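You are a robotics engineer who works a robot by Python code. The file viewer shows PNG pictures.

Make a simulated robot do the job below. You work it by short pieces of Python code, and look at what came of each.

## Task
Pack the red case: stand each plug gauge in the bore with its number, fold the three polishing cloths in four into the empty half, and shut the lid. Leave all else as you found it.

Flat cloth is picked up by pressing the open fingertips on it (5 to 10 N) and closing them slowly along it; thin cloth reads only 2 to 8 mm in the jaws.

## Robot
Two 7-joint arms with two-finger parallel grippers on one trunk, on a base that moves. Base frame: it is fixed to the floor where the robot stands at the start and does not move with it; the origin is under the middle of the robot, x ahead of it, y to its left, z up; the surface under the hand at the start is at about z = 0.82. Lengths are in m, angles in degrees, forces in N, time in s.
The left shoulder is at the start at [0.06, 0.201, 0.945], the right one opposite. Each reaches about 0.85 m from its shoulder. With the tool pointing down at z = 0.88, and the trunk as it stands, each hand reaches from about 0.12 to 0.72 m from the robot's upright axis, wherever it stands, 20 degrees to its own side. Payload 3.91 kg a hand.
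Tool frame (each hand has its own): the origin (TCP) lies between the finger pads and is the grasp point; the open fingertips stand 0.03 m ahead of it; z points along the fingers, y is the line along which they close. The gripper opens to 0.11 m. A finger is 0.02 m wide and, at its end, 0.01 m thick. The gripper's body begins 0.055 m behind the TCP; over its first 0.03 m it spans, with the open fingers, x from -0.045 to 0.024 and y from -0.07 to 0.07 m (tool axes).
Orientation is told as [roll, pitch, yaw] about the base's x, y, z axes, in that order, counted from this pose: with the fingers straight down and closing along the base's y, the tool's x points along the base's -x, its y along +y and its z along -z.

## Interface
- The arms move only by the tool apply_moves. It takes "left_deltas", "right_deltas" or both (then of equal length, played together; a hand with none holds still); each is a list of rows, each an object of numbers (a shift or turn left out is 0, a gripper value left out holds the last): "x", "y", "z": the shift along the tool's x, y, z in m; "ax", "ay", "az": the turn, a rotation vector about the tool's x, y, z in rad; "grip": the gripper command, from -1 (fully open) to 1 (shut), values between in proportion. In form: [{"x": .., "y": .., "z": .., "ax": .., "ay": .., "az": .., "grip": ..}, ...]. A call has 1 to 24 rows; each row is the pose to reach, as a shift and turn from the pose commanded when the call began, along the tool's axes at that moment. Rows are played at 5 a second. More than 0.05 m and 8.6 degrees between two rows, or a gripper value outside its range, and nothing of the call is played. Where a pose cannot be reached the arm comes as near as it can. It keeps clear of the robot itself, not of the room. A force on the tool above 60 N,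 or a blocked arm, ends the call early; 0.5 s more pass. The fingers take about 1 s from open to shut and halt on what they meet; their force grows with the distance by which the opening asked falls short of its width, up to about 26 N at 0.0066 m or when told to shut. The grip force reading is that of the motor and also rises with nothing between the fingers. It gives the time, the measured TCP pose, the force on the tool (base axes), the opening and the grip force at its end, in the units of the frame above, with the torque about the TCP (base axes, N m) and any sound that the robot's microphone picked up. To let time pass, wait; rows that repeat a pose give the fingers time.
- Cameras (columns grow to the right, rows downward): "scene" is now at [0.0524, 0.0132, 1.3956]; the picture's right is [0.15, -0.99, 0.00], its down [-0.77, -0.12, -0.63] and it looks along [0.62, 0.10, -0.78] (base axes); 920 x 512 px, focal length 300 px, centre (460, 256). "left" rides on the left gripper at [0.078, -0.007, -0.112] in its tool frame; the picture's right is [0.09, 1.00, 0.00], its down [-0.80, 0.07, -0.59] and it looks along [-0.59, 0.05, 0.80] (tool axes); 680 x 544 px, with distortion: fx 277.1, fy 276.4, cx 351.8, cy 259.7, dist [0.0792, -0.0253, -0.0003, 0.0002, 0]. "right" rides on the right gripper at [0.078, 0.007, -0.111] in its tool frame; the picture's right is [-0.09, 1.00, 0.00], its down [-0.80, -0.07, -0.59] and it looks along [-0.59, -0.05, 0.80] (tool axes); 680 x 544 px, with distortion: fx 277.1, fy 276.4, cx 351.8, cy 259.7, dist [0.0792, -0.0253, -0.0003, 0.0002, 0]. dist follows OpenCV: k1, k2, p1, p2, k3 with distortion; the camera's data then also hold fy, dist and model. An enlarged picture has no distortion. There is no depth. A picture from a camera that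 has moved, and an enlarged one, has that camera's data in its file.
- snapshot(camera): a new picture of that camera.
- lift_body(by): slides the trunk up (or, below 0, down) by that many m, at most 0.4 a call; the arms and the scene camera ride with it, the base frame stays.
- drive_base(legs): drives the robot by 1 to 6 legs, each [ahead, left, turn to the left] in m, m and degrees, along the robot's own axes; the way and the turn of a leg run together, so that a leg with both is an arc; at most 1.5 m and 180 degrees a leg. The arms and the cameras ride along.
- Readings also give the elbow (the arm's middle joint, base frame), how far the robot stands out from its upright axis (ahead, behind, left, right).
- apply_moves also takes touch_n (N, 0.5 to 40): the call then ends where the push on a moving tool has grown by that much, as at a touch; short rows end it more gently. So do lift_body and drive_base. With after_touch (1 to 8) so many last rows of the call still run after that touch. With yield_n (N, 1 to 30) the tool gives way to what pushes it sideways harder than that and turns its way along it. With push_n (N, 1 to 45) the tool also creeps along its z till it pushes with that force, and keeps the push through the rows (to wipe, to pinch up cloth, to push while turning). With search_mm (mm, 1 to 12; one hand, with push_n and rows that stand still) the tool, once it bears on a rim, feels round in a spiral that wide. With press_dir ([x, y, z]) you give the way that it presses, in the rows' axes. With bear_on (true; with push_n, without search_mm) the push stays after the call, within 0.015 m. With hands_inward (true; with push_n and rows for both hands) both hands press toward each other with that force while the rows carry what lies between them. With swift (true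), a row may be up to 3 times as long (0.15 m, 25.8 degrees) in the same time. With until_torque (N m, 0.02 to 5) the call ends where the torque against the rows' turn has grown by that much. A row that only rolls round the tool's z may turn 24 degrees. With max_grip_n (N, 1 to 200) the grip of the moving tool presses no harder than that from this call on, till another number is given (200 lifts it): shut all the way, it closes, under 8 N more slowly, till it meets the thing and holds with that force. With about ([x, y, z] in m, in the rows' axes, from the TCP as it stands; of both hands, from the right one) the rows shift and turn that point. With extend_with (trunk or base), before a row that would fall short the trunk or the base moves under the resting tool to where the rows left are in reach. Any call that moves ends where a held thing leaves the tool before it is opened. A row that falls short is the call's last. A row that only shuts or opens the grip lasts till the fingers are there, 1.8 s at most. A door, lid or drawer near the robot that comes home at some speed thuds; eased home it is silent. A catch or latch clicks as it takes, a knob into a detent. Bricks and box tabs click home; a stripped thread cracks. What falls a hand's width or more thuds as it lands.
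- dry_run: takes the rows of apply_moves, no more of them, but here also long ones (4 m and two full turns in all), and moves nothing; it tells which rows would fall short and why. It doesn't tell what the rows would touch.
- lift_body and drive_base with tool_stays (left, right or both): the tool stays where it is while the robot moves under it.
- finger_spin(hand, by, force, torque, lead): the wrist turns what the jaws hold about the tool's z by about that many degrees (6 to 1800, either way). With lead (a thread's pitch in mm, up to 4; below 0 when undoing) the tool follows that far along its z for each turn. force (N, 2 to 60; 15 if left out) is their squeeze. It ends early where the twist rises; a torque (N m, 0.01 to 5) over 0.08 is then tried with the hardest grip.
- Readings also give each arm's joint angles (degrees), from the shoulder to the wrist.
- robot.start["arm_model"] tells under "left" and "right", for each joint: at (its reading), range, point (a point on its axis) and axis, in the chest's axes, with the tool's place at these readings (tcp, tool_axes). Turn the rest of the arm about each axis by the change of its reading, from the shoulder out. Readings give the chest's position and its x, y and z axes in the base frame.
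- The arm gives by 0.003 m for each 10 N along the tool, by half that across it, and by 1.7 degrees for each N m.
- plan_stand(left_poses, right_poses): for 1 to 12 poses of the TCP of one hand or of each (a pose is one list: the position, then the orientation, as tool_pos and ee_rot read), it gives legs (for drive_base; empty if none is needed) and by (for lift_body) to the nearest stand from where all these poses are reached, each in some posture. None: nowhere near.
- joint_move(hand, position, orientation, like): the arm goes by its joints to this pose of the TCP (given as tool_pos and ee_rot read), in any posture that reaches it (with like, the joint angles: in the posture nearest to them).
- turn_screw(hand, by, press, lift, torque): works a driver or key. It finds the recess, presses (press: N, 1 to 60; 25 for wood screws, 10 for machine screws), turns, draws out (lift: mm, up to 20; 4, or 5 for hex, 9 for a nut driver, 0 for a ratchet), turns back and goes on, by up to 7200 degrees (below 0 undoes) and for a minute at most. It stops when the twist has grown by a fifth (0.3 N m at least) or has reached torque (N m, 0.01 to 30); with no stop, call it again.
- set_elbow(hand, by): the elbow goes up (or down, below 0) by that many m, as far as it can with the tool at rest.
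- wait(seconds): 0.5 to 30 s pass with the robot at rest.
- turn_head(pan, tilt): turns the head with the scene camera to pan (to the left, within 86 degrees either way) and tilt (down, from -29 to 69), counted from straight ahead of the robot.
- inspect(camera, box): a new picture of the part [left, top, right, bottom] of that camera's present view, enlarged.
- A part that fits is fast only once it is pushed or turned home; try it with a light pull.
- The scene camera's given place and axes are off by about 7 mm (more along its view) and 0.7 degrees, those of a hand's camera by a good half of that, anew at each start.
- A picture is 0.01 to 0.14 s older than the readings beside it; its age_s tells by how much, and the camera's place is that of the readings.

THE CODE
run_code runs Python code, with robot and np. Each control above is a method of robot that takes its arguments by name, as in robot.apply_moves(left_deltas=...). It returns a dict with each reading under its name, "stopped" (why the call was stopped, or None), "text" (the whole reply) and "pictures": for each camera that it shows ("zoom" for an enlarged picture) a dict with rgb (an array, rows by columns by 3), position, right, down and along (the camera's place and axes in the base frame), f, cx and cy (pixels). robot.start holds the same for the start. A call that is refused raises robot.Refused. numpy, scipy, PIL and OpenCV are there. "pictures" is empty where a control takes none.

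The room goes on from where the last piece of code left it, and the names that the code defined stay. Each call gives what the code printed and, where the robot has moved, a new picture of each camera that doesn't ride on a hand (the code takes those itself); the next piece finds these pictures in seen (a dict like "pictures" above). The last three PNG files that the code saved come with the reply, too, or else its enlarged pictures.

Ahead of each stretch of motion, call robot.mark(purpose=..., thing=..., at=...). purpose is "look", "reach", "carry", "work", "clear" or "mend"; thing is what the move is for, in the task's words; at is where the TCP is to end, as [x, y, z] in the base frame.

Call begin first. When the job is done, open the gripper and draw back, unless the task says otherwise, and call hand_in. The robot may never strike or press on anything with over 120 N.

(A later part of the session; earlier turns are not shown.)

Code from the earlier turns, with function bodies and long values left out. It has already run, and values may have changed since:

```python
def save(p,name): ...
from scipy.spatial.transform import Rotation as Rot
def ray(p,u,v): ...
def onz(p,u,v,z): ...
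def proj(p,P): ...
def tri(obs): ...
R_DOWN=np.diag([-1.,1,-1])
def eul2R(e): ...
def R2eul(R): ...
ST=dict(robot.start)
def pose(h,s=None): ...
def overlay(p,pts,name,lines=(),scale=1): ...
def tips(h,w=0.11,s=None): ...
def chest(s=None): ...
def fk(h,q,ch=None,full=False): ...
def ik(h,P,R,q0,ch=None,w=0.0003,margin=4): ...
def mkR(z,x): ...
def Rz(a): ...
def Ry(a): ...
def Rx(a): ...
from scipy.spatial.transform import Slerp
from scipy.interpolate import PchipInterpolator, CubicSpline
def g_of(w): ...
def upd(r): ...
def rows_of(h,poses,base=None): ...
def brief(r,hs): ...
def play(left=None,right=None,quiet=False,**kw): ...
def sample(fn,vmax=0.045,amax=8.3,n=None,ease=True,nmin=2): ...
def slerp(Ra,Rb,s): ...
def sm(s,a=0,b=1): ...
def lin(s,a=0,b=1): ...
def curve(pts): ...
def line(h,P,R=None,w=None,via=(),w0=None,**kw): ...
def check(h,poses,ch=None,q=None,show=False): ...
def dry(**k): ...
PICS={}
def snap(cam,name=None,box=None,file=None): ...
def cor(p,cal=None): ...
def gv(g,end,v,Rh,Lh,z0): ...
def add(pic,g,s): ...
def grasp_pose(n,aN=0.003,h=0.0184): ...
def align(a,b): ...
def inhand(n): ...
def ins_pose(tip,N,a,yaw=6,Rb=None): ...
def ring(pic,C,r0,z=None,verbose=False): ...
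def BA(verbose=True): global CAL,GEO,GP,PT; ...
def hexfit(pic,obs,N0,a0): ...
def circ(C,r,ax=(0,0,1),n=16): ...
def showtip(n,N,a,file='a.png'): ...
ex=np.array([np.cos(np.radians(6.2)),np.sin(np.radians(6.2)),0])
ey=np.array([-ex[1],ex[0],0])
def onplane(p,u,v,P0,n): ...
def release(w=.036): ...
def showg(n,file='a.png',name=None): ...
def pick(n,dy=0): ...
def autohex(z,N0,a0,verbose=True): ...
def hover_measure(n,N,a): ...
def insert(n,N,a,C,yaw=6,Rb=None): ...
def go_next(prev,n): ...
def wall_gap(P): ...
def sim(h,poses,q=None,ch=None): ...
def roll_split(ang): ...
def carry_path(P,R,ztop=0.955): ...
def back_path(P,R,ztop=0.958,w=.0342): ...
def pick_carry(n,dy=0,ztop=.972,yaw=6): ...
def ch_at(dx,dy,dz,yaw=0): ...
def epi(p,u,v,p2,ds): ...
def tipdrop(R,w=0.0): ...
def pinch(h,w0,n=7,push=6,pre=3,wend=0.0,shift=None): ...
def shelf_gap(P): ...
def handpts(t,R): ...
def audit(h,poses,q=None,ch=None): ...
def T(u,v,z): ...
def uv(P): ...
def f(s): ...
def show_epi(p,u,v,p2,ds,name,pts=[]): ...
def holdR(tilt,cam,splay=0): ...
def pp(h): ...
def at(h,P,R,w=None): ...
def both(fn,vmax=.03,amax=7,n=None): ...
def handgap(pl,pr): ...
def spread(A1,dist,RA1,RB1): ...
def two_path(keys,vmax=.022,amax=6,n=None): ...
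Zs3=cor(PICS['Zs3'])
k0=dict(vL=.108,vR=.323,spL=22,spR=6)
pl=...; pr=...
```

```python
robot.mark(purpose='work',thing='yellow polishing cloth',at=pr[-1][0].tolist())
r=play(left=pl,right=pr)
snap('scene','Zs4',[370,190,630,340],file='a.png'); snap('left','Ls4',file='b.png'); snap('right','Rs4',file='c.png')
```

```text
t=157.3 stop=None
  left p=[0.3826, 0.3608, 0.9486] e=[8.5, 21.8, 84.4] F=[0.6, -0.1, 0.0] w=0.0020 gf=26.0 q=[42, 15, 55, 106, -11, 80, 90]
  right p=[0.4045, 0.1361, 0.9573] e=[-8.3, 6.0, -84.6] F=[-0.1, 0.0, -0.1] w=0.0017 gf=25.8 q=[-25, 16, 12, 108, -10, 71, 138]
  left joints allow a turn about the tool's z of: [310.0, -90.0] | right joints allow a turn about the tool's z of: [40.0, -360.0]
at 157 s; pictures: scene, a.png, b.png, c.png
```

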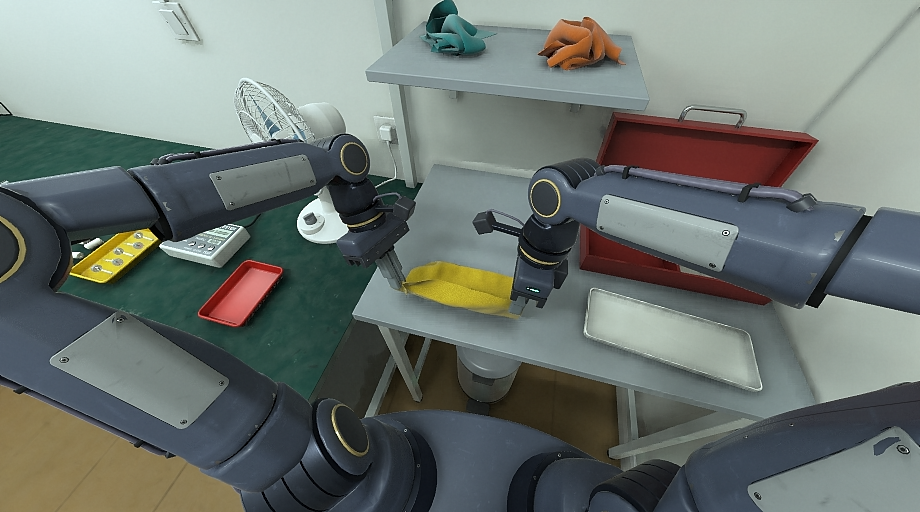

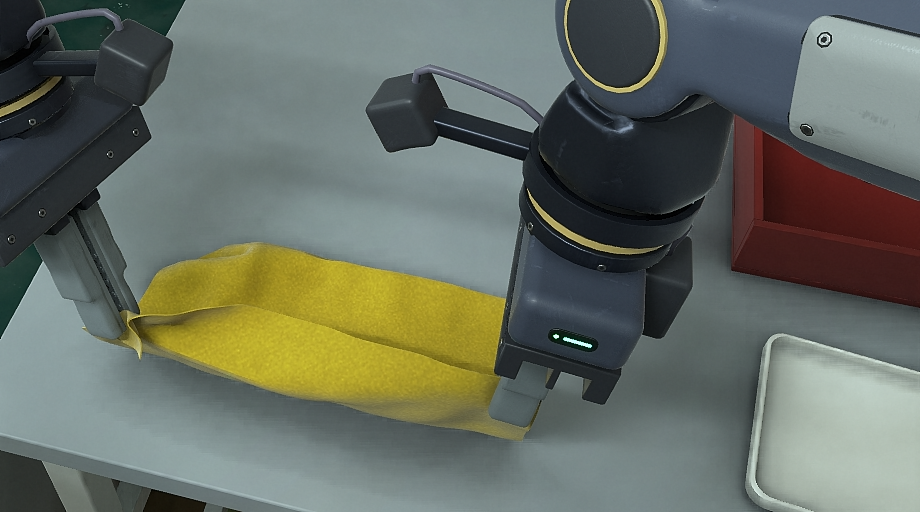

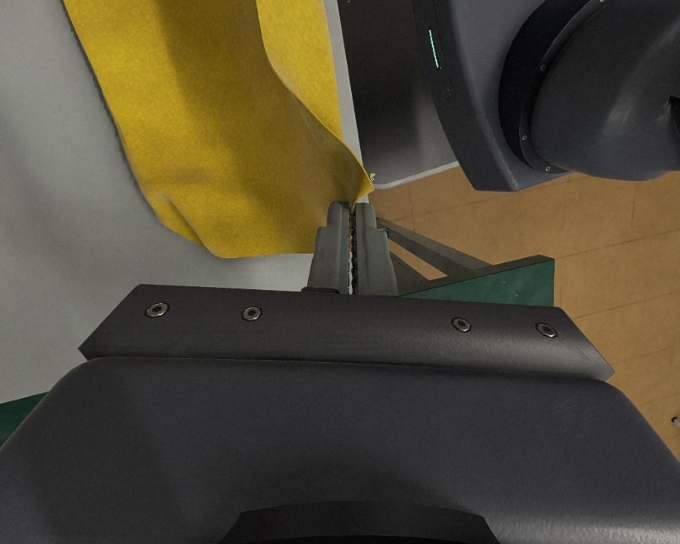

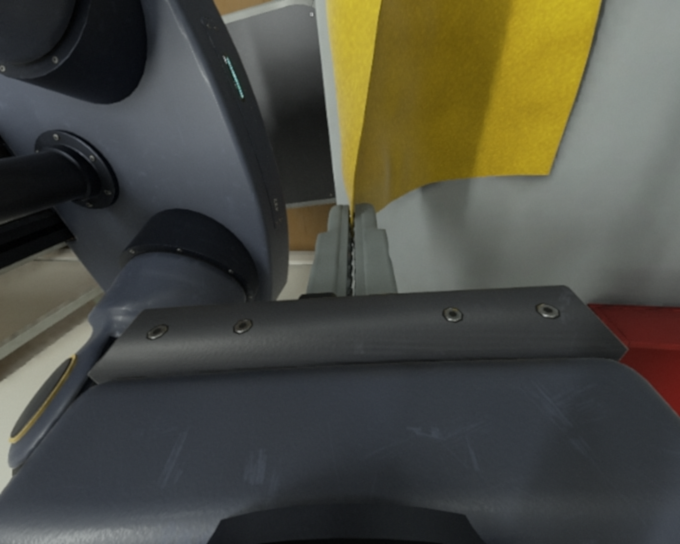

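```python
snap('left','zls4',[110,150,270,278],file='a.png'); snap('scene','Zs4a',[395,245,465,290],file='b.png')
Ls4=cor(PICS['Ls4']);Rs4=cor(PICS['Rs4'])
for nm,p,q in(('C',Rs4,(550,175)),('edgeR',Rs4,(600,5)),('sideR',Rs4,(440,181)),('D0',Ls4,(140,190)),('D1',Ls4,(161,222)),('D2',Ls4,(222,258)),('sideL',Ls4,(310,252)),('edgeL',Ls4,(66,5))): print(nm,uv(onz(p,*q,.823)))
```

```text
C [0.1744 0.3308 0.823 ]
edgeR [0.1746 0.2313 0.823 ]
sideR [0.0928 0.3309 0.823 ]
D0 [0.1765 0.1492 0.823 ]
D1 [0.1713 0.123  0.823 ]
D2 [0.1366 0.0841 0.823 ]
sideL [0.0619 0.0727 0.823 ]
edgeL [0.1753 0.2656 0.823 ]
at 157 s; pictures: a.png, b.png
```

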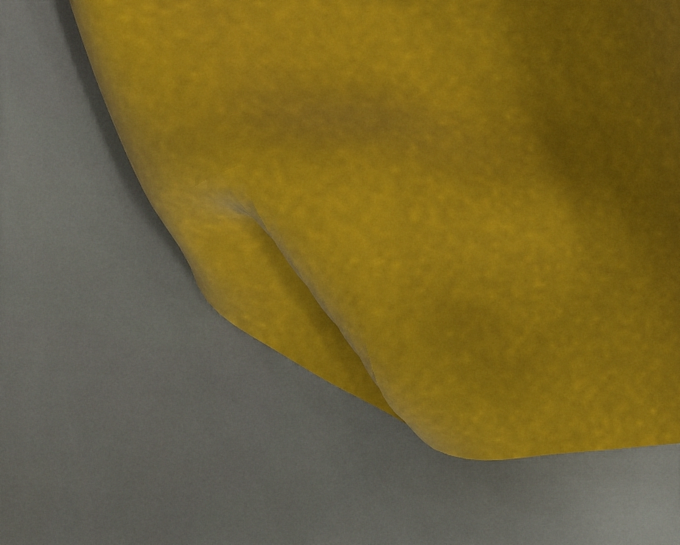

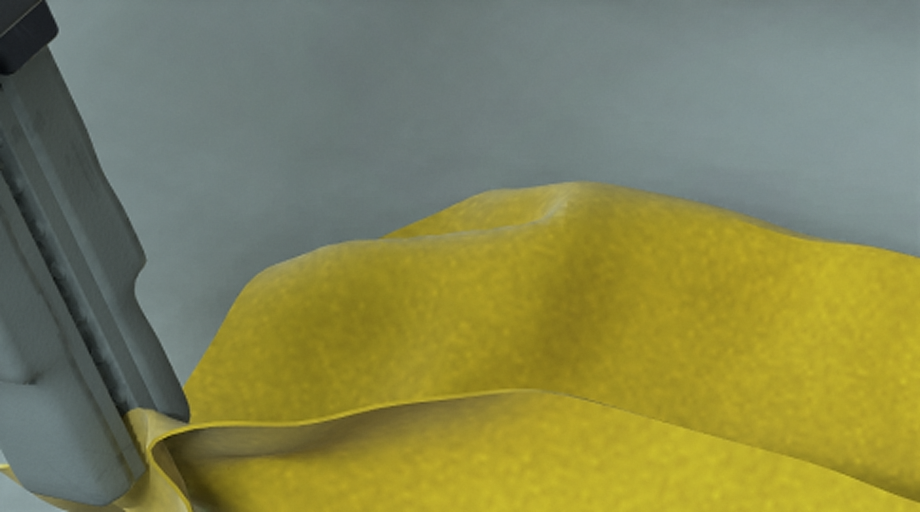

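```python
pl,pr=two_path([dict(k0,u=-.012,zL=.934,zR=.938,tilt=-14,yL=-15)],vmax=.014)
audit('left',pl);audit('right',pr); dry(left=pl,right=pr)
robot.mark(purpose='mend',thing='yellow polishing cloth',at=pr[-1][0].tolist())
r=play(left=pl,right=pr)
snap('scene','Zs5',[370,200,630,350],file='a.png'); snap('left','Ls5',file='b.png'); snap('right','Rs5',file='c.png')
```

```text
left n 5 err 0.0000 0.0 shelf arm 0.140 hand 0.185 body z 0.973 step 2 end q [ 44.  10.  55. 110.  -7.  85.  89.] elbow [0.11 0.47 1.24] wrist [0.4  0.42 1.14]
right n 5 err 0.0000 0.0 shelf arm 0.157 hand 0.184 body z 0.989 step 1 end q [-26.  14.  14. 112.  -4.  73. 140.] elbow [ 0.27 -0.14  1.26] wrist [0.41 0.12 1.16]
dry: every row is in reach
t=158.7 stop=None
  left p=[0.3404, 0.3553, 0.9582] e=[15.6, 21.3, 87.0] F=[0.2, -0.3, 0.3] w=0.0020 gf=25.8 q=[43, 10, 54, 110, -7, 86, 90]
  right p=[0.3603, 0.1311, 0.9572] e=[-14.2, 6.0, -85.2] F=[-0.4, -0.3, -0.9] w=0.0017 gf=26.2 q=[-26, 13, 13, 112, -4, 73, 140]
  left joints allow a turn about the tool's z of: [320.0, -80.0] | right joints allow a turn about the tool's z of: [30.0, -360.0]
at 159 s; pictures: scene, a.png, b.png, c.png
```

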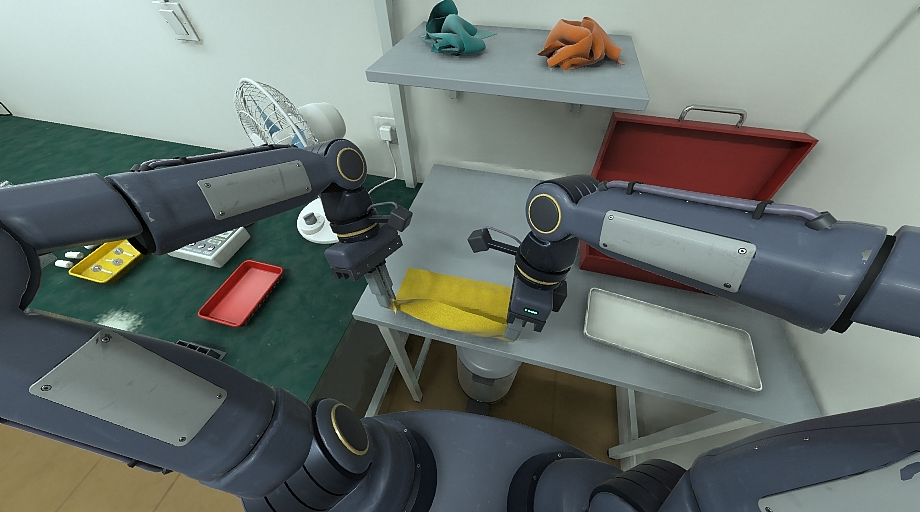

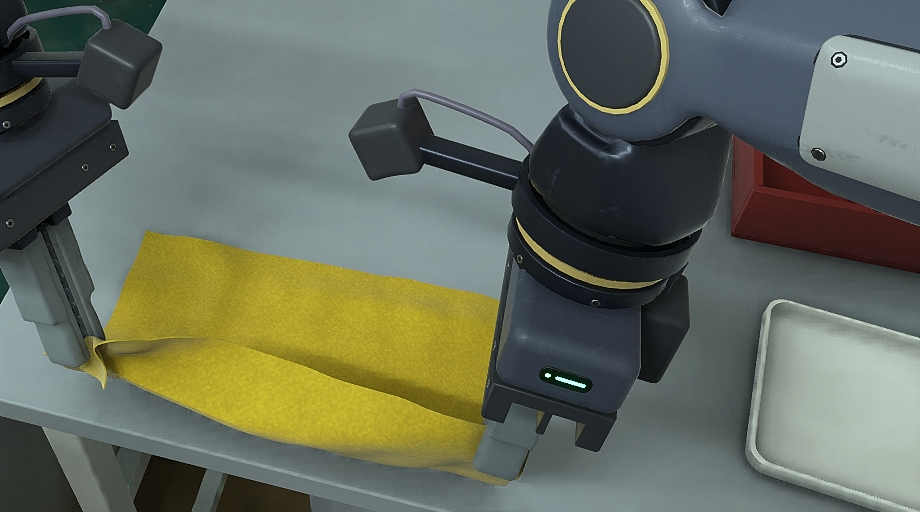

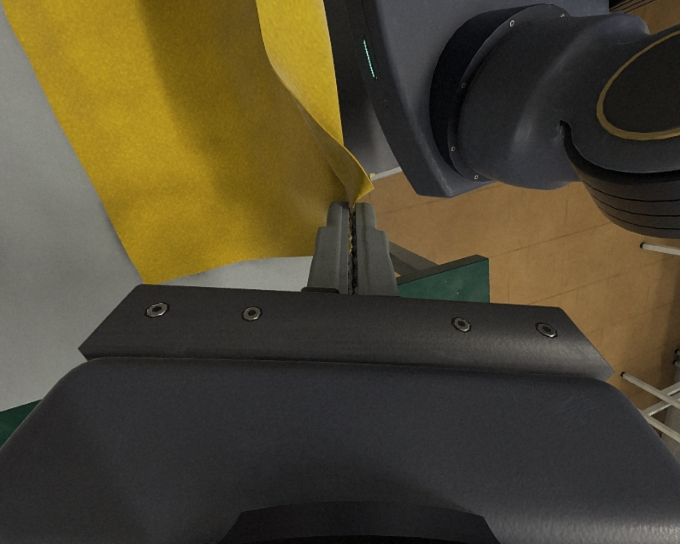

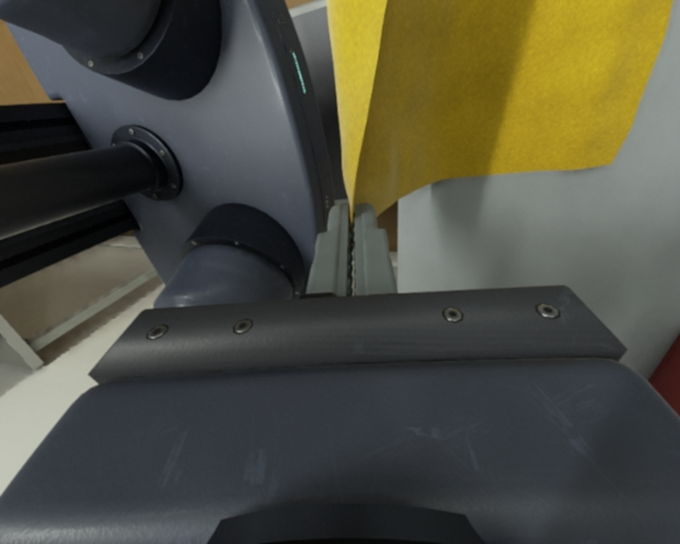

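```python
Ls5=cor(PICS['Ls5']);Rs5=cor(PICS['Rs5']);Zs5=cor(PICS['Zs5'])
for nm,p,q in(('C',Rs5,(611,164)),('edgeR',Rs5,(672,5)),('sideR',Rs5,(470,177)),('D',Ls5,(144,283)),('Ds',Zs5,(147,231)),('sideL',Ls5,(250,260)),('edgeL',Ls5,(3,3)),('edgeS',Zs5,(495,298))): print(nm,uv(onz(p,*q,.8225)))
print(tri([(Ls5,144,283),(Zs5,147,231)]))
print(uv(pp('left')),uv(pp('right')))
snap('scene','Zs5a',[370,280,420,325],file='a.png')
```

```text
C [0.1451 0.3208 0.8225]
edgeR [0.1462 0.2365 0.8225]
sideR [0.0567 0.3267 0.8225]
D [0.1405 0.0749 0.8225]
Ds [0.1401 0.071  0.8225]
sideL [0.0583 0.0731 0.8225]
edgeL [0.1469 0.2616 0.8225]
edgeS [0.1461 0.3106 0.8225]
(array([0.4755, 0.3948, 0.8301]), [array([2.3, 1.2]), array([ 2.4, -0.8])])
[-0.0108  0.1079  0.9349] [-0.0117  0.3229  0.9379]
at 159 s; pictures: a.png
```

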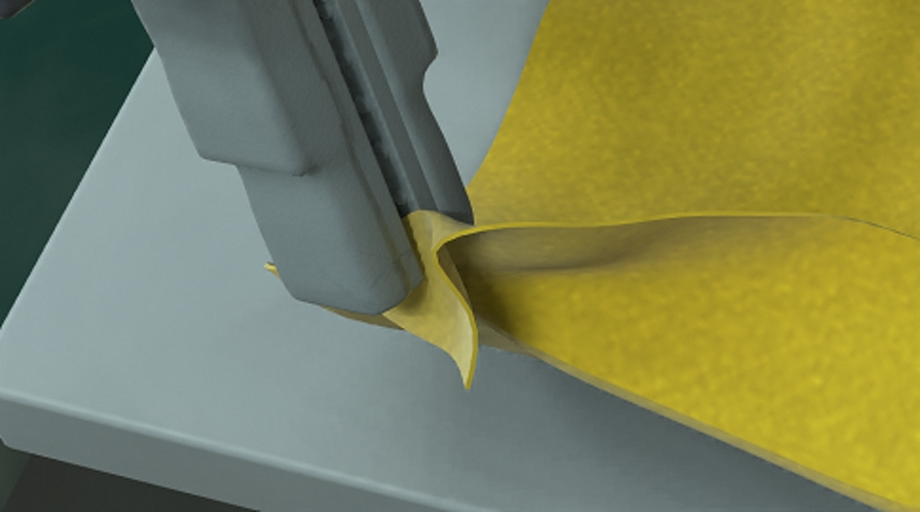

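```python
pl,pr=two_path([dict(k0,u=.035,vL=.101,vR=.317,zL=.915,zR=.92,tilt=-22,yL=-12,du=.004),dict(k0,u=.09,vL=.094,vR=.310,zL=.872,zR=.877,tilt=-35,yL=-5,du=.009,spL=18),dict(k0,u=.121,vL=.093,vR=.309,zL=.842,zR=.844,tilt=-40,yL=0,du=.011,spL=15)],vmax=.018)
audit('left',pl);audit('right',pr); print(handgap(pl,pr)); dry(left=pl,right=pr)
print([p[0][2]-tipdrop(p[1]) for p in(pl[-1],pr[-1])])
robot.mark(purpose='work',thing='yellow polishing cloth',at=pr[-1][0].tolist())
r=play(left=pl,right=pr)
snap('scene','Zs6',[360,225,570,360],file='a.png'); snap('left','Ls6',file='b.png'); snap('right','Rs6',file='c.png')
```

```text
left n 12 err 0.0000 0.0 shelf arm 0.067 hand 0.184 body z 0.848 step 5 end q [ 20.  52.  36.  73. -23. 104. 115.] elbow [0.31 0.52 1.11] wrist [0.6  0.45 1.01]
right n 12 err 0.0000 0.0 shelf arm 0.058 hand 0.182 body z 0.853 step 4 end q [-12.  53.   8.  74.  -0.  93. 124.] elbow [ 0.44 -0.04  1.16] wrist [0.64 0.15 1.02]
0.052936372000941895
dry: every row is in reach
[np.float64(0.8326571828183145), np.float64(0.8311213092570015)]
t=161.6 stop=None
  left p=[0.4778, 0.3835, 0.8619] e=[40.5, 11.3, 105.7] F=[0.0, 0.0, 0.3] w=0.0020 gf=26.3 q=[21, 52, 38, 74, -24, 104, 116]
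  right p=[0.5099, 0.1612, 0.8598] e=[-39.6, 4.6, -87.4] F=[-0.7, -0.1, -1.4] w=0.0017 gf=26.4 q=[-11, 52, 9, 75, -1, 92, 124]
  left joints allow a turn about the tool's z of: [300.0, -110.0] | right joints allow a turn about the tool's z of: [90.0, -330.0]
at 162 s; pictures: scene, a.png, b.png, c.png
```

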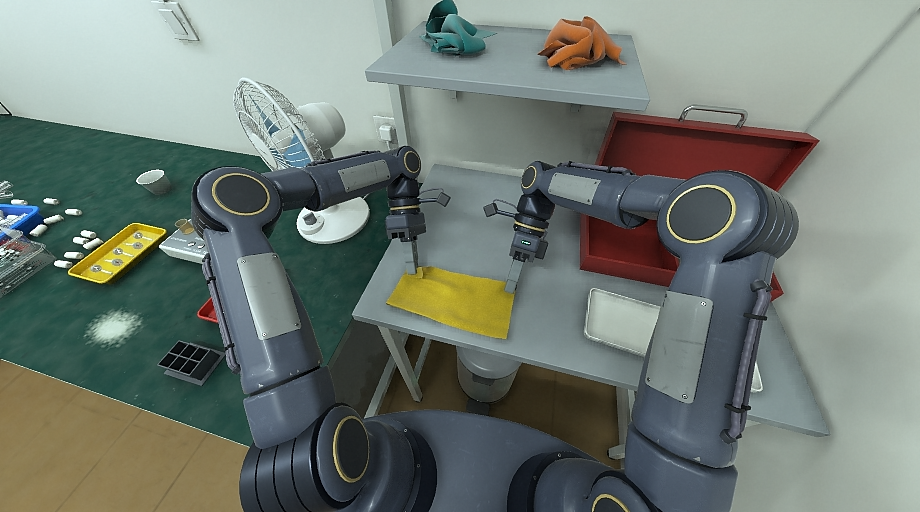

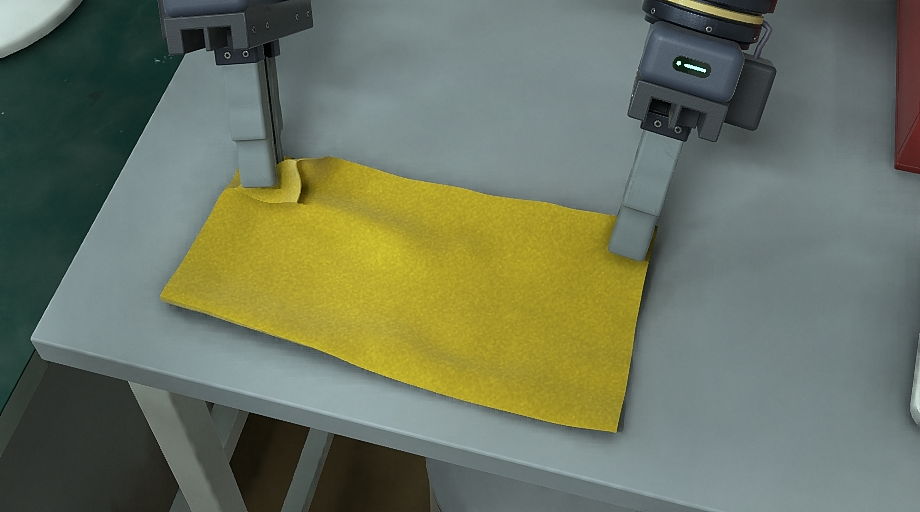

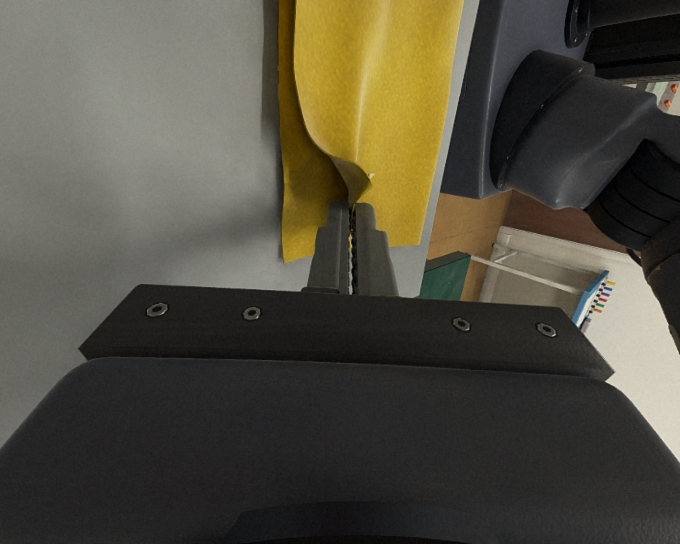

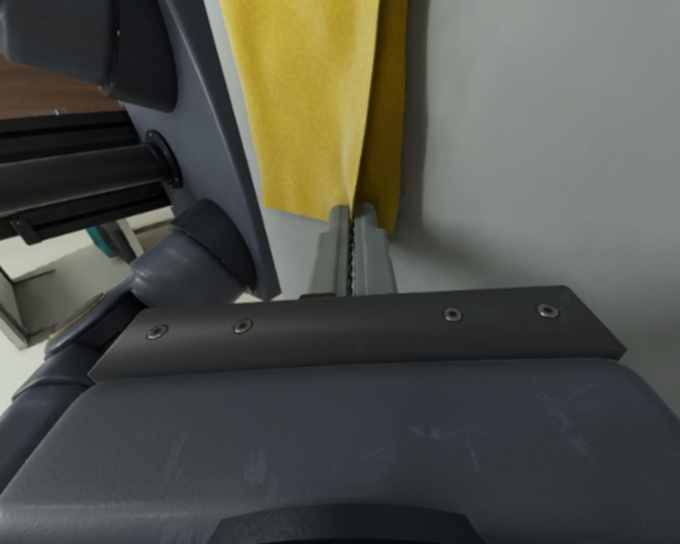

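```python
Ls6=cor(PICS['Ls6']);Rs6=cor(PICS['Rs6']);Zs6=cor(PICS['Zs6'])
print('fold L',uv(tri([(Zs6,160,296),(Ls6,419,245)])[0]),'fold R',uv(tri([(Zs6,617,431),(Rs6,266,208)])[0]))
print('D',uv(onz(Ls6,285,263,.825)),'C',uv(onz(Rs6,394,233,.825)))
for z in(.825,.83,.835,.84): print(z,'lowL',uv(onz(Ls6,279,5,z))[:2],'topL',uv(onz(Ls6,296,5,z))[:2],'lowR',uv(onz(Rs6,408,5,z))[:2],'topR',uv(onz(Rs6,381,5,z))[:2],'scene',uv(onz(Zs6,450,186,z))[:2],uv(onz(Zs6,550,207,z))[:2])
```

```text
fold L [0.0352 0.0634 0.8329] fold R [0.0242 0.3218 0.8271]
D [0.151  0.0698 0.825 ] C [0.1467 0.3163 0.825 ]
0.825 lowL [0.1513 0.1803] topL [0.1437 0.1826] lowR [0.152  0.2233] topR [0.14  0.221] scene [0.1535 0.1987] [0.1537 0.2602]
0.83 lowL [0.154  0.1785] topL [0.1466 0.1807] lowR [0.155  0.2243] topR [0.1435 0.2221] scene [0.1501 0.1996] [0.1502 0.2605]
0.835 lowL [0.1566 0.1766] topL [0.1496 0.1787] lowR [0.158  0.2253] topR [0.147  0.2233] scene [0.1467 0.2004] [0.1468 0.2608]
0.84 lowL [0.1593 0.1747] topL [0.1526 0.1768] lowR [0.161  0.2264] topR [0.1505 0.2244] scene [0.1433 0.2013] [0.1434 0.2612]
at 162 s; pictures: none, as the robot has not moved
```

```python
def let_go(h,nudge,w=.018,back=.04):
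    t,R=pose(h); t1=t+nudge
    return [(t1,R,0.0),(t1+[0,0,.004],R,w),(t1+[0,0,.005],R,w),(t1+[0,0,.008]-R[:,2]*back*.4,R,w),(t1+[0,0,.015]-R[:,2]*back,R,w)]
pl=let_go('left',ex*.008+ey*.003); pr=let_go('right',ex*.006+ey*.003)
robot.mark(purpose='clear',thing='yellow polishing cloth',at=pr[-1][0].tolist())
r=play(left=pl,right=pr)
snap('scene','Zs7',[360,225,570,360],file='a.png'); snap('left','Ls7',file='b.png'); snap('right','Rs7',file='c.png')
```

```text
t=163.0 stop=None
  left p=[0.5089, 0.4005, 0.9066] e=[40.5, 11.4, 105.7] F=[0.2, 0.2, 0.1] w=0.0181 gf=0.1 q=[17, 53, 38, 61, -24, 114, 114]
  right p=[0.5414, 0.1635, 0.9056] e=[-39.9, 4.5, -87.5] F=[-0.5, 0.0, -1.8] w=0.0176 gf=0.0 q=[-12, 53, 9, 63, -1, 103, 125]
  left joints allow a turn about the tool's z of: [280.0, -70.0] | right joints allow a turn about the tool's z of: [80.0, -320.0]
at 163 s; pictures: scene, a.png, b.png, c.png
```

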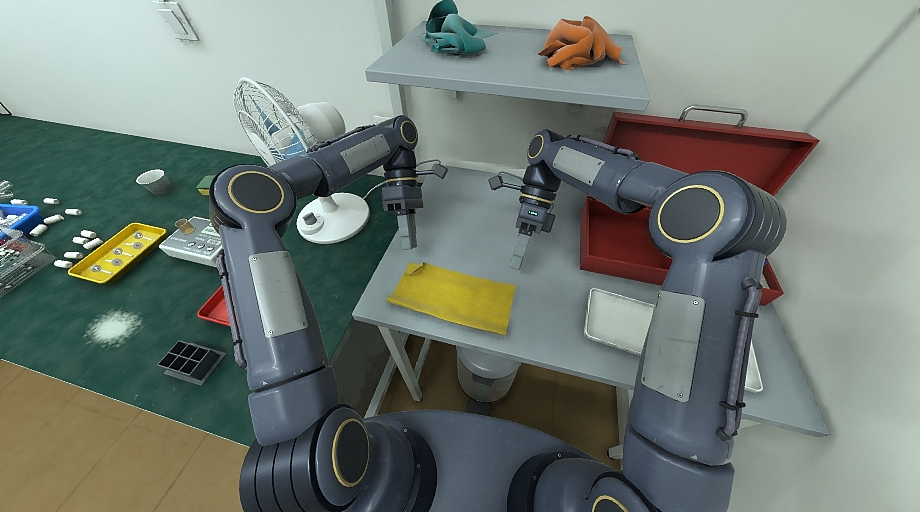

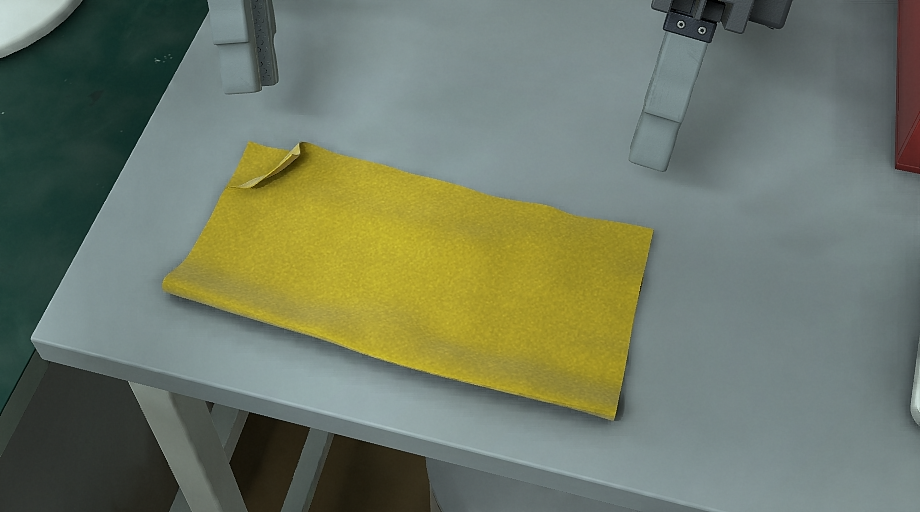

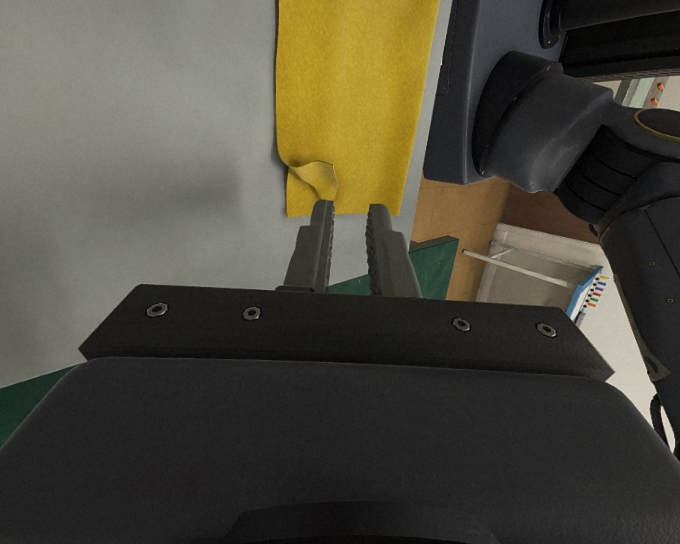

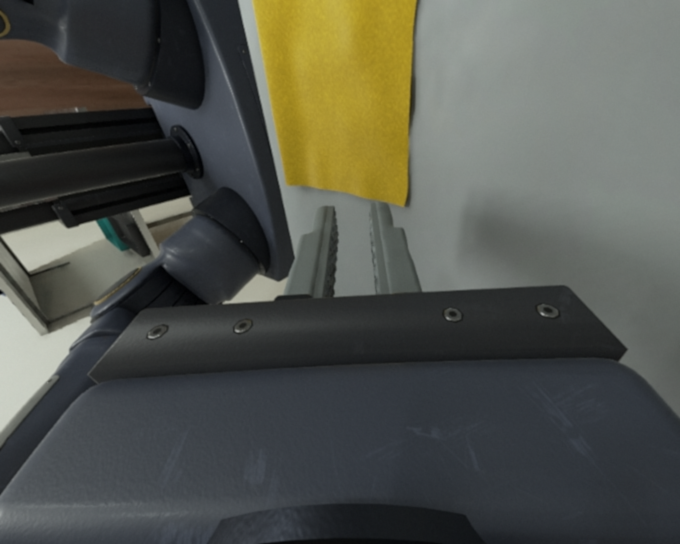

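```python
snap('left','zls8',[250,130,380,234],file='a.png'); snap('scene','Zs8',[390,250,450,290],file='b.png')
```

```text
at 163 s; pictures: a.png, b.png
```

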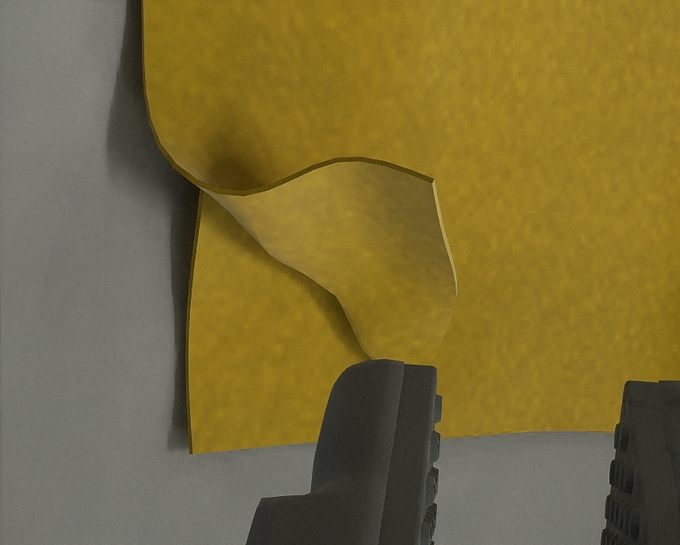

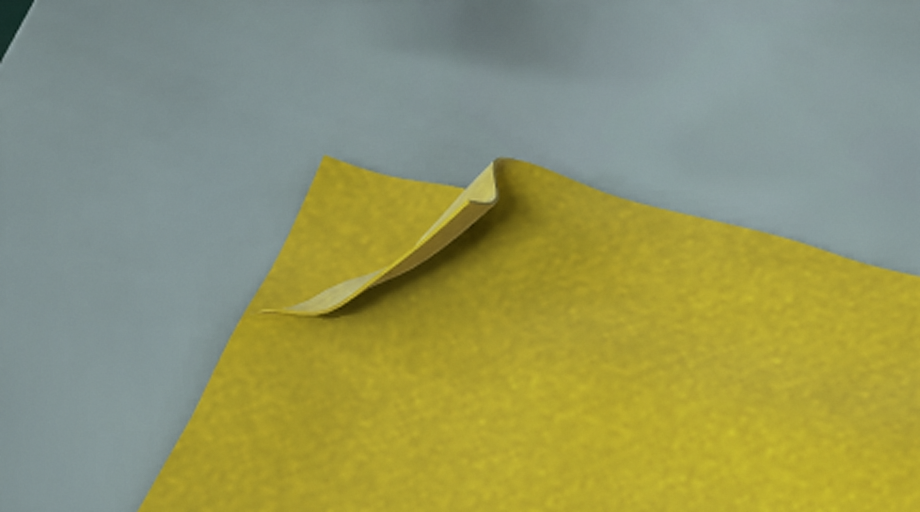

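```python
tipE,e=tri([(cor(PICS['zls8']),434,181),(cor(PICS['Zs8']),470,201)]); print(uv(tipE),e)
print('D',uv(tri([(cor(PICS['zls8']),191,454),(cor(PICS['Zs8']),324,156)])[0]))
def tipat(P,R,w=None):
    """pose that puts the middle of the fingertips' end over P, lowest corner at P's height"""
    t=np.array(P)-R@[0,0,.03]; t[2]=P[2]+tipdrop(R,w or 0); return (t,R,w)
def keypath(h,keys,vmax=.04,amax=8,n=None,w0=None):
    t,R=pose(h); K=[(t,R,ST[h+'_width'] if w0 is None else w0)]+list(keys)
    d=np.r_[0,np.cumsum([np.linalg.norm(np.array(b_[0])-a_[0])+.002*np.degrees(Rot.from_matrix(a_[1].T@b_[1]).magnitude())+1e-4 for a_,b_ in zip(K[:-1],K[1:])])]; d/=d[-1]
    f=PchipInterpolator(d,np.array([k[0] for k in K])); S_=Slerp(d,Rot.from_matrix([k[1] for k in K]))
    ws=[k[2] if len(k)>2 else None for k in K]; has=any(w is not None for w in ws[1:])
    for i in range(1,len(ws)):
        if ws[i] is None: ws[i]=ws[i-1]
    return sample(lambda s:(f(min(s,1)),S_(min(s,1)).as_matrix(),float(np.interp(s,d,ws)) if has else None),vmax=vmax,amax=amax,n=n)
RS=holdR(22,-1,5)
pl=keypath('left',[tipat(T(.085,.125,.875),holdR(10,-1,10),0.0),tipat(T(.075,.125,.8375),RS,0.0)])
Rdn=Rz(6.2+1.5)@R_DOWN
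pr=keypath('right',[(T(.13,.345,.94),slerp(pose('right')[1],Rdn,.5),.03),(T(.095,.335,.93),Rdn,.04)])
n=max(len(pl),len(pr)); pl=[pl[0]]*0+pl+[pl[-1]]*(n-len(pl)); pr=pr+[pr[-1]]*(n-len(pr))
audit('left',pl);audit('right',pr); print(handgap(pl,pr))
```

```text
[0.1365 0.1069 0.8478] [array([1. , 4.7]), array([2.8, 0.7])]
D [0.1565 0.0684 0.8227]
left n 14 err 0.0001 0.0 shelf arm 0.036 hand 0.156 body z 0.890 step 12 end q [ 30.   8.  46. 133. -47.  32. 133.] elbow [0.11 0.46 1.25] wrist [0.33 0.35 1.06]
right n 14 err 0.0000 0.0 shelf arm 0.005 hand 0.142 body z 0.906 step 6 end q [ -9.  24.  30. 105. -29.  70.  56.] elbow [ 0.33 -0.13  1.24] wrist [0.46 0.13 1.14]
0.05102689956299025
at 163 s; pictures: none, as the robot has not moved
```

```python
RS=holdR(12,-1,-5)
pl=keypath('left',[tipat(T(.115,.125,.868),holdR(0,-1,2),0.0),tipat(T(.106,.130,.8335),RS,0.0)])
pr=keypath('right',[(T(.115,.35,.903),slerp(pose('right')[1],Rdn,.45),.03),(T(.095,.355,.915),Rdn,.04)])
n=max(len(pl),len(pr)); pl=pl+[pl[-1]]*(n-len(pl)); pr=pr+[pr[-1]]*(n-len(pr))
st=[tipat(T(.106+.06*s,.130-.08*s,.8335-.001*s),RS,0.0) for s in np.linspace(0,1,7)[1:]]+[tipat(T(.172,.042,.85),RS,0.0),tipat(T(.17,.04,.875),RS,0.0)]
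pl2=pl+st; pr2=pr+[pr[-1]]*len(st)
audit('left',pl2);audit('right',pr2); print(handgap(pl2,pr2))
assert handgap(pl2,pr2)>.02
robot.mark(purpose='mend',thing='yellow polishing cloth',at=st[-3][0].tolist())
r=play(left=pl2,right=pr2)
snap('scene','Zs9',[360,225,570,360],file='a.png'); snap('left','Ls9',file='b.png'); snap('right','Rs9',file='c.png')
```

```text
left n 22 err 0.0001 0.0 shelf arm 0.031 hand 0.141 body z 0.901 step 10 end q [ 26.  23.  41. 103. -48.  61. 120.] elbow [0.18 0.5  1.22] wrist [0.46 0.41 1.11]
right n 22 err 0.0000 0.0 shelf arm 0.031 hand 0.149 body z 0.900 step 6 end q [ -6.  23.  29. 108. -30.  67.  54.] elbow [ 0.33 -0.14  1.24] wrist [0.46 0.11 1.12]
0.017881909705137297
Traceback (most recent call last):
  File "code77", line 9, in <module>
    assert handgap(pl2,pr2)>.02
           ^^^^^^^^^^^^^^^^^^^^
AssertionError
at 163 s; pictures: none, as the robot has not moved
```

```python
pr=keypath('right',[(T(.115,.365,.903),slerp(pose('right')[1],Rdn,.45),.03),(T(.095,.375,.915),Rdn,.04)])
pr2=pr+[pr[-1]]*(len(pl2)-len(pr)); print(handgap(pl2,pr2)); assert handgap(pl2,pr2)>.025
robot.mark(purpose='mend',thing='yellow polishing cloth',at=st[-3][0].tolist())
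r=play(left=pl2,right=pr2)
snap('scene','Zs9',[360,225,570,360],file='a.png'); snap('left','Ls9',file='b.png'); snap('right','Rs9',file='c.png')
```

```text
0.03223174907388421
t=167.8 stop=None
  left p=[0.4991, 0.4298, 0.9064] e=[-11.8, -4.8, 97.2] F=[0.5, -0.2, 0.1] w=0.0000 gf=20.0 q=[25, 23, 40, 103, -47, 61, 119]
  right p=[0.4664, 0.0924, 0.9147] e=[0.0, 0.0, 7.6] F=[0.0, 0.0, 0.1] w=0.0398 gf=0.0 q=[-4, 20, 28, 110, -29, 66, 51]
  left joints allow a turn about the tool's z of: [310.0, -60.0] | right joints allow a turn about the tool's z of: [130.0, -260.0]
at 168 s; pictures: scene, a.png, b.png, c.png
```

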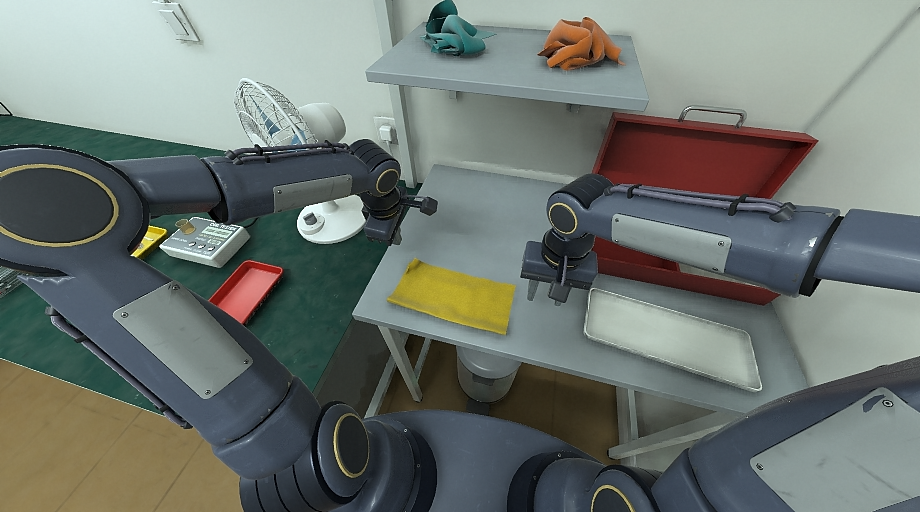

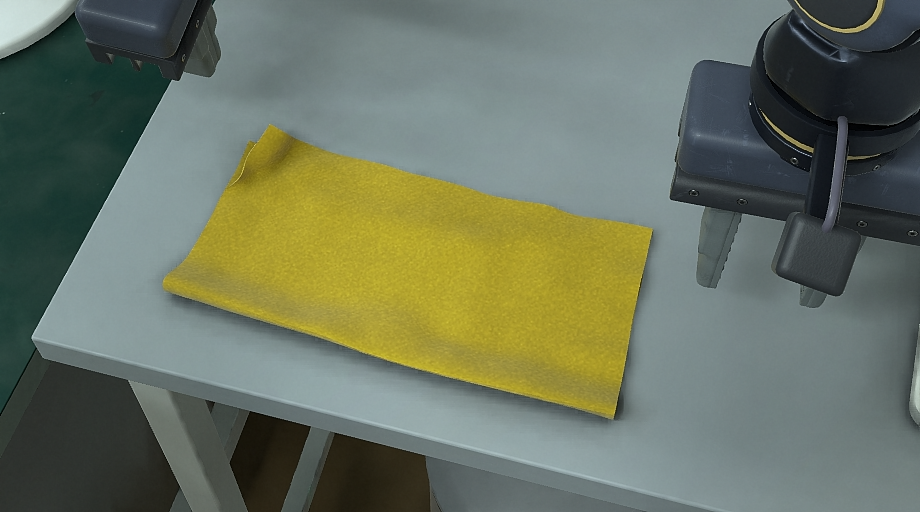

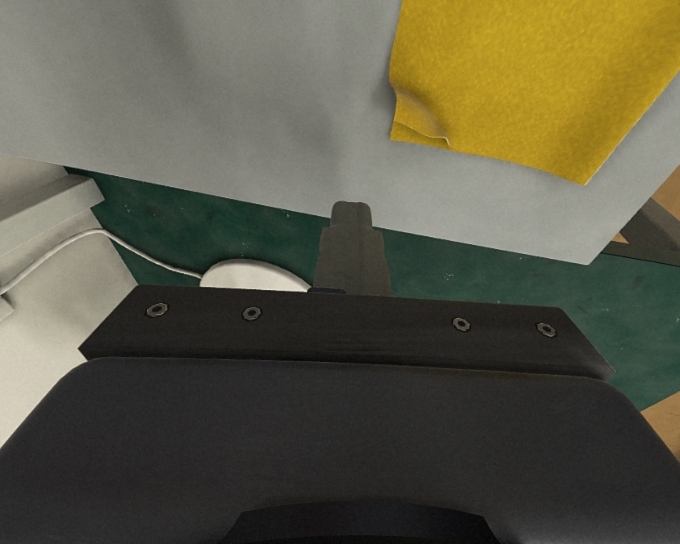

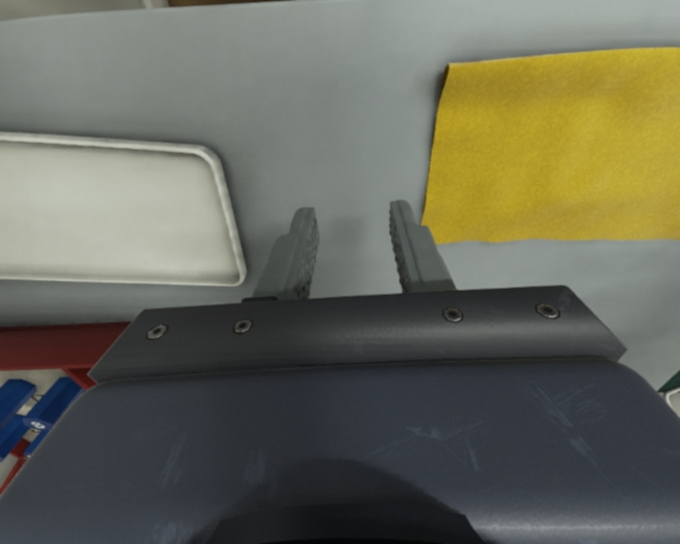

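```python
Zs9=cor(PICS['Zs9']);Rs9=cor(PICS['Rs9']);Ls9=cor(PICS['Ls9'])
cs=[uv(tri(o)[0]) for o in([(Zs9,164,287),(Ls9,586,185)],[(Zs9,249,142),(Ls9,390,139)],[(Zs9,653,229),(Rs9,420,240)],[(Zs9,615,418),(Rs9,448,64)])]
print(np.round(cs,4))
cs2=[uv(onz(Zs9,*q,.825)) for q in[(164,289),(249,142),(653,229),(615,418)]]; print(np.round(cs2,4))
c=cor(PICS['Zcase2']); print('case inner',[uv(onz(c,*q,.869)).round(3) for q in[(51,345),(45,100),(395,109),(456,357)]],'outer FL',uv(onz(c,38,354,.869)))
```

```text
[[0.0425 0.0611 0.8293]
 [0.1577 0.0676 0.8198]
 [0.1485 0.322  0.8287]
 [0.0294 0.319  0.8297]]
[[0.0434 0.0596 0.825 ]
 [0.1542 0.0688 0.825 ]
 [0.1533 0.322  0.825 ]
 [0.0313 0.3195 0.825 ]]
case inner [array([0.243, 0.464, 0.869]), array([0.429, 0.465, 0.869]), array([0.429, 0.646, 0.869]), array([0.243, 0.645, 0.869])] outer FL [0.2367 0.4583 0.869 ]
at 168 s; pictures: none, as the robot has not moved
```

```python
Rc=Rz(4.4)@R_DOWN; Pc=T(.0945,.1925,.82+.03)
pl=keypath('left',[(np.array([0.49,0.46,0.97]),slerp(pose('left')[1],Rz(0)@Ry(-35)@R_DOWN,.4),.02),(np.array([0.48,0.46,1.06]),Rz(0)@Ry(-35)@R_DOWN,.04)])
pr=keypath('right',[(Pc+[0,-.02,.04],Rc,.04),(Pc+[0,0,.008],Rc,.04)],n=9)
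pr=[pr[0][:0]+(pose('right')[0],pose('right')[1],.04)]*5+pr; pl=pl+[pl[-1]]*(len(pr)-len(pl))
audit('left',pl);audit('right',pr); print(handgap(pl,pr)); assert handgap(pl,pr)>.025
robot.mark(purpose='reach',thing='yellow polishing cloth',at=Pc.tolist())
r=play(left=pl,right=pr)
robot.mark(purpose='work',thing='yellow polishing cloth',at=Pc.tolist())
r=pinch('right',.04,n=8,push=8,pre=4)
snap('scene','Zs10',[360,225,570,360],file='a.png'); snap('right','zrs10',[200,80,500,320],file='b.png')
```

```text
left n 14 err 0.0001 0.0 shelf arm 0.111 hand 0.102 body z 0.949 step 12 end q [ 42.  -5.  43. 101. -10.  48. -13.] elbow [0.06 0.41 1.27] wrist [0.36 0.46 1.23]
right n 14 err 0.0000 0.0 shelf arm 0.131 hand 0.187 body z 0.913 step 4 end q [-26.  48.  25.  91. -36.  65.  75.] elbow [ 0.4 -0.   1.2] wrist [0.45 0.27 1.06]
0.0640556007250968
t=171.7 stop=None
  left p=[0.48, 0.461, 1.0592] e=[0.1, -35.0, 0.2] F=[0.7, -0.4, 0.0] w=0.0391 gf=0.0 q=[41, -5, 42, 102, -10, 48, -12]
  right p=[0.4474, 0.274, 0.8587] e=[-0.2, 0.0, 4.6] F=[0.0, 0.0, 0.4] w=0.0398 gf=0.1 q=[-25, 48, 27, 91, -37, 66, 76]
  left joints allow a turn about the tool's z of: [160.0, -240.0] | right joints allow a turn about the tool's z of: [170.0, -270.0]
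t=180.0 stop=None
  right p=[0.4477, 0.2737, 0.8508] e=[0.2, -0.2, 4.6] F=[-1.0, 0.0, 8.7] w=0.0036 gf=4.4 q=[-25, 48, 26, 92, -38, 64, 76]
  right joints allow a turn about the tool's z of: [170.0, -270.0]
at 180 s; pictures: scene, a.png, b.png
```

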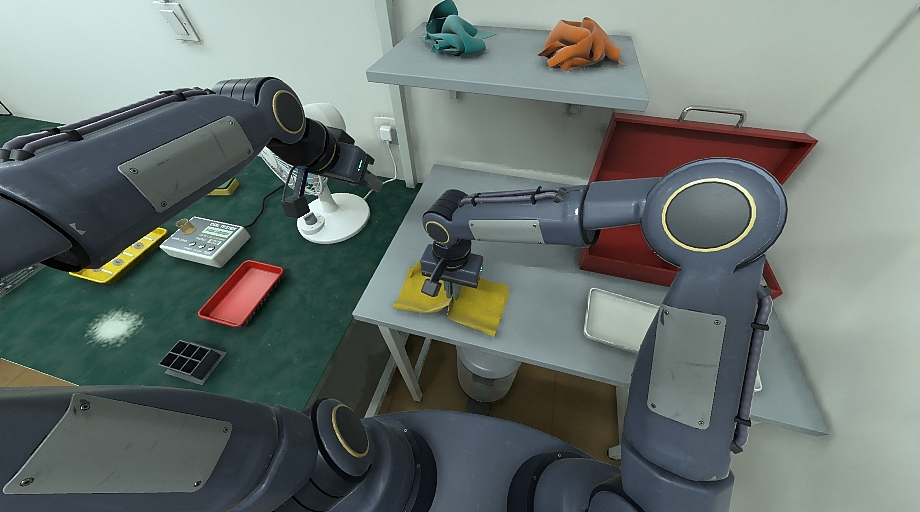

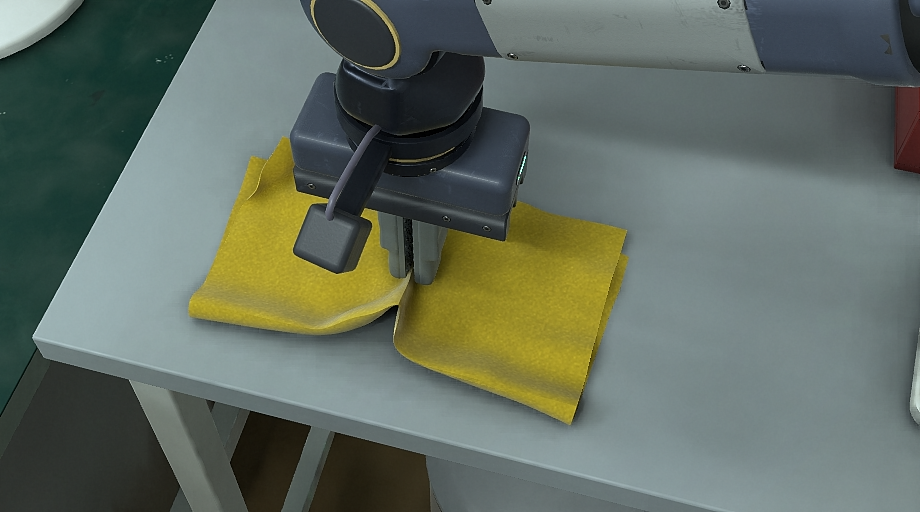

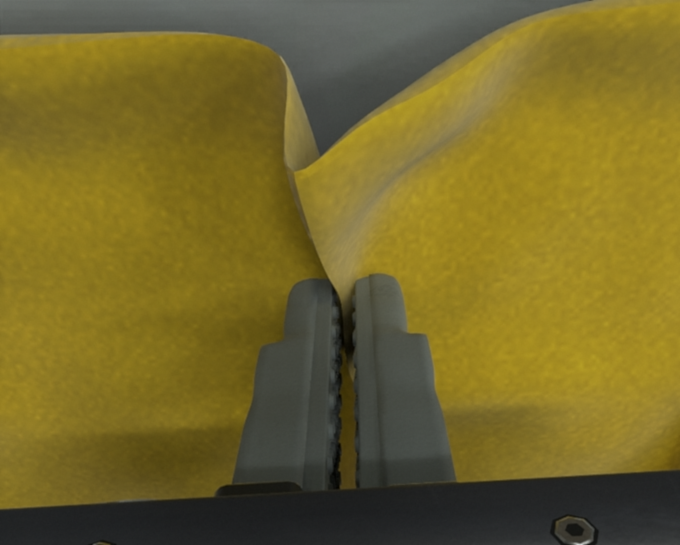

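```python
r=upd(robot.wait(seconds=.5)); brief(r,['right'])
snap('left','Ls10',file='a.png'); snap('scene','Zs10b',[420,270,520,345],file='b.png')
```

```text
t=180.5 stop=None
  right p=[0.4478, 0.2737, 0.8508] e=[0.2, -0.2, 4.6] F=[-0.9, -0.4, 8.8] w=0.0036 gf=3.1 q=[-25, 48, 26, 92, -38, 64, 76]
at 181 s; pictures: scene, a.png, b.png
```

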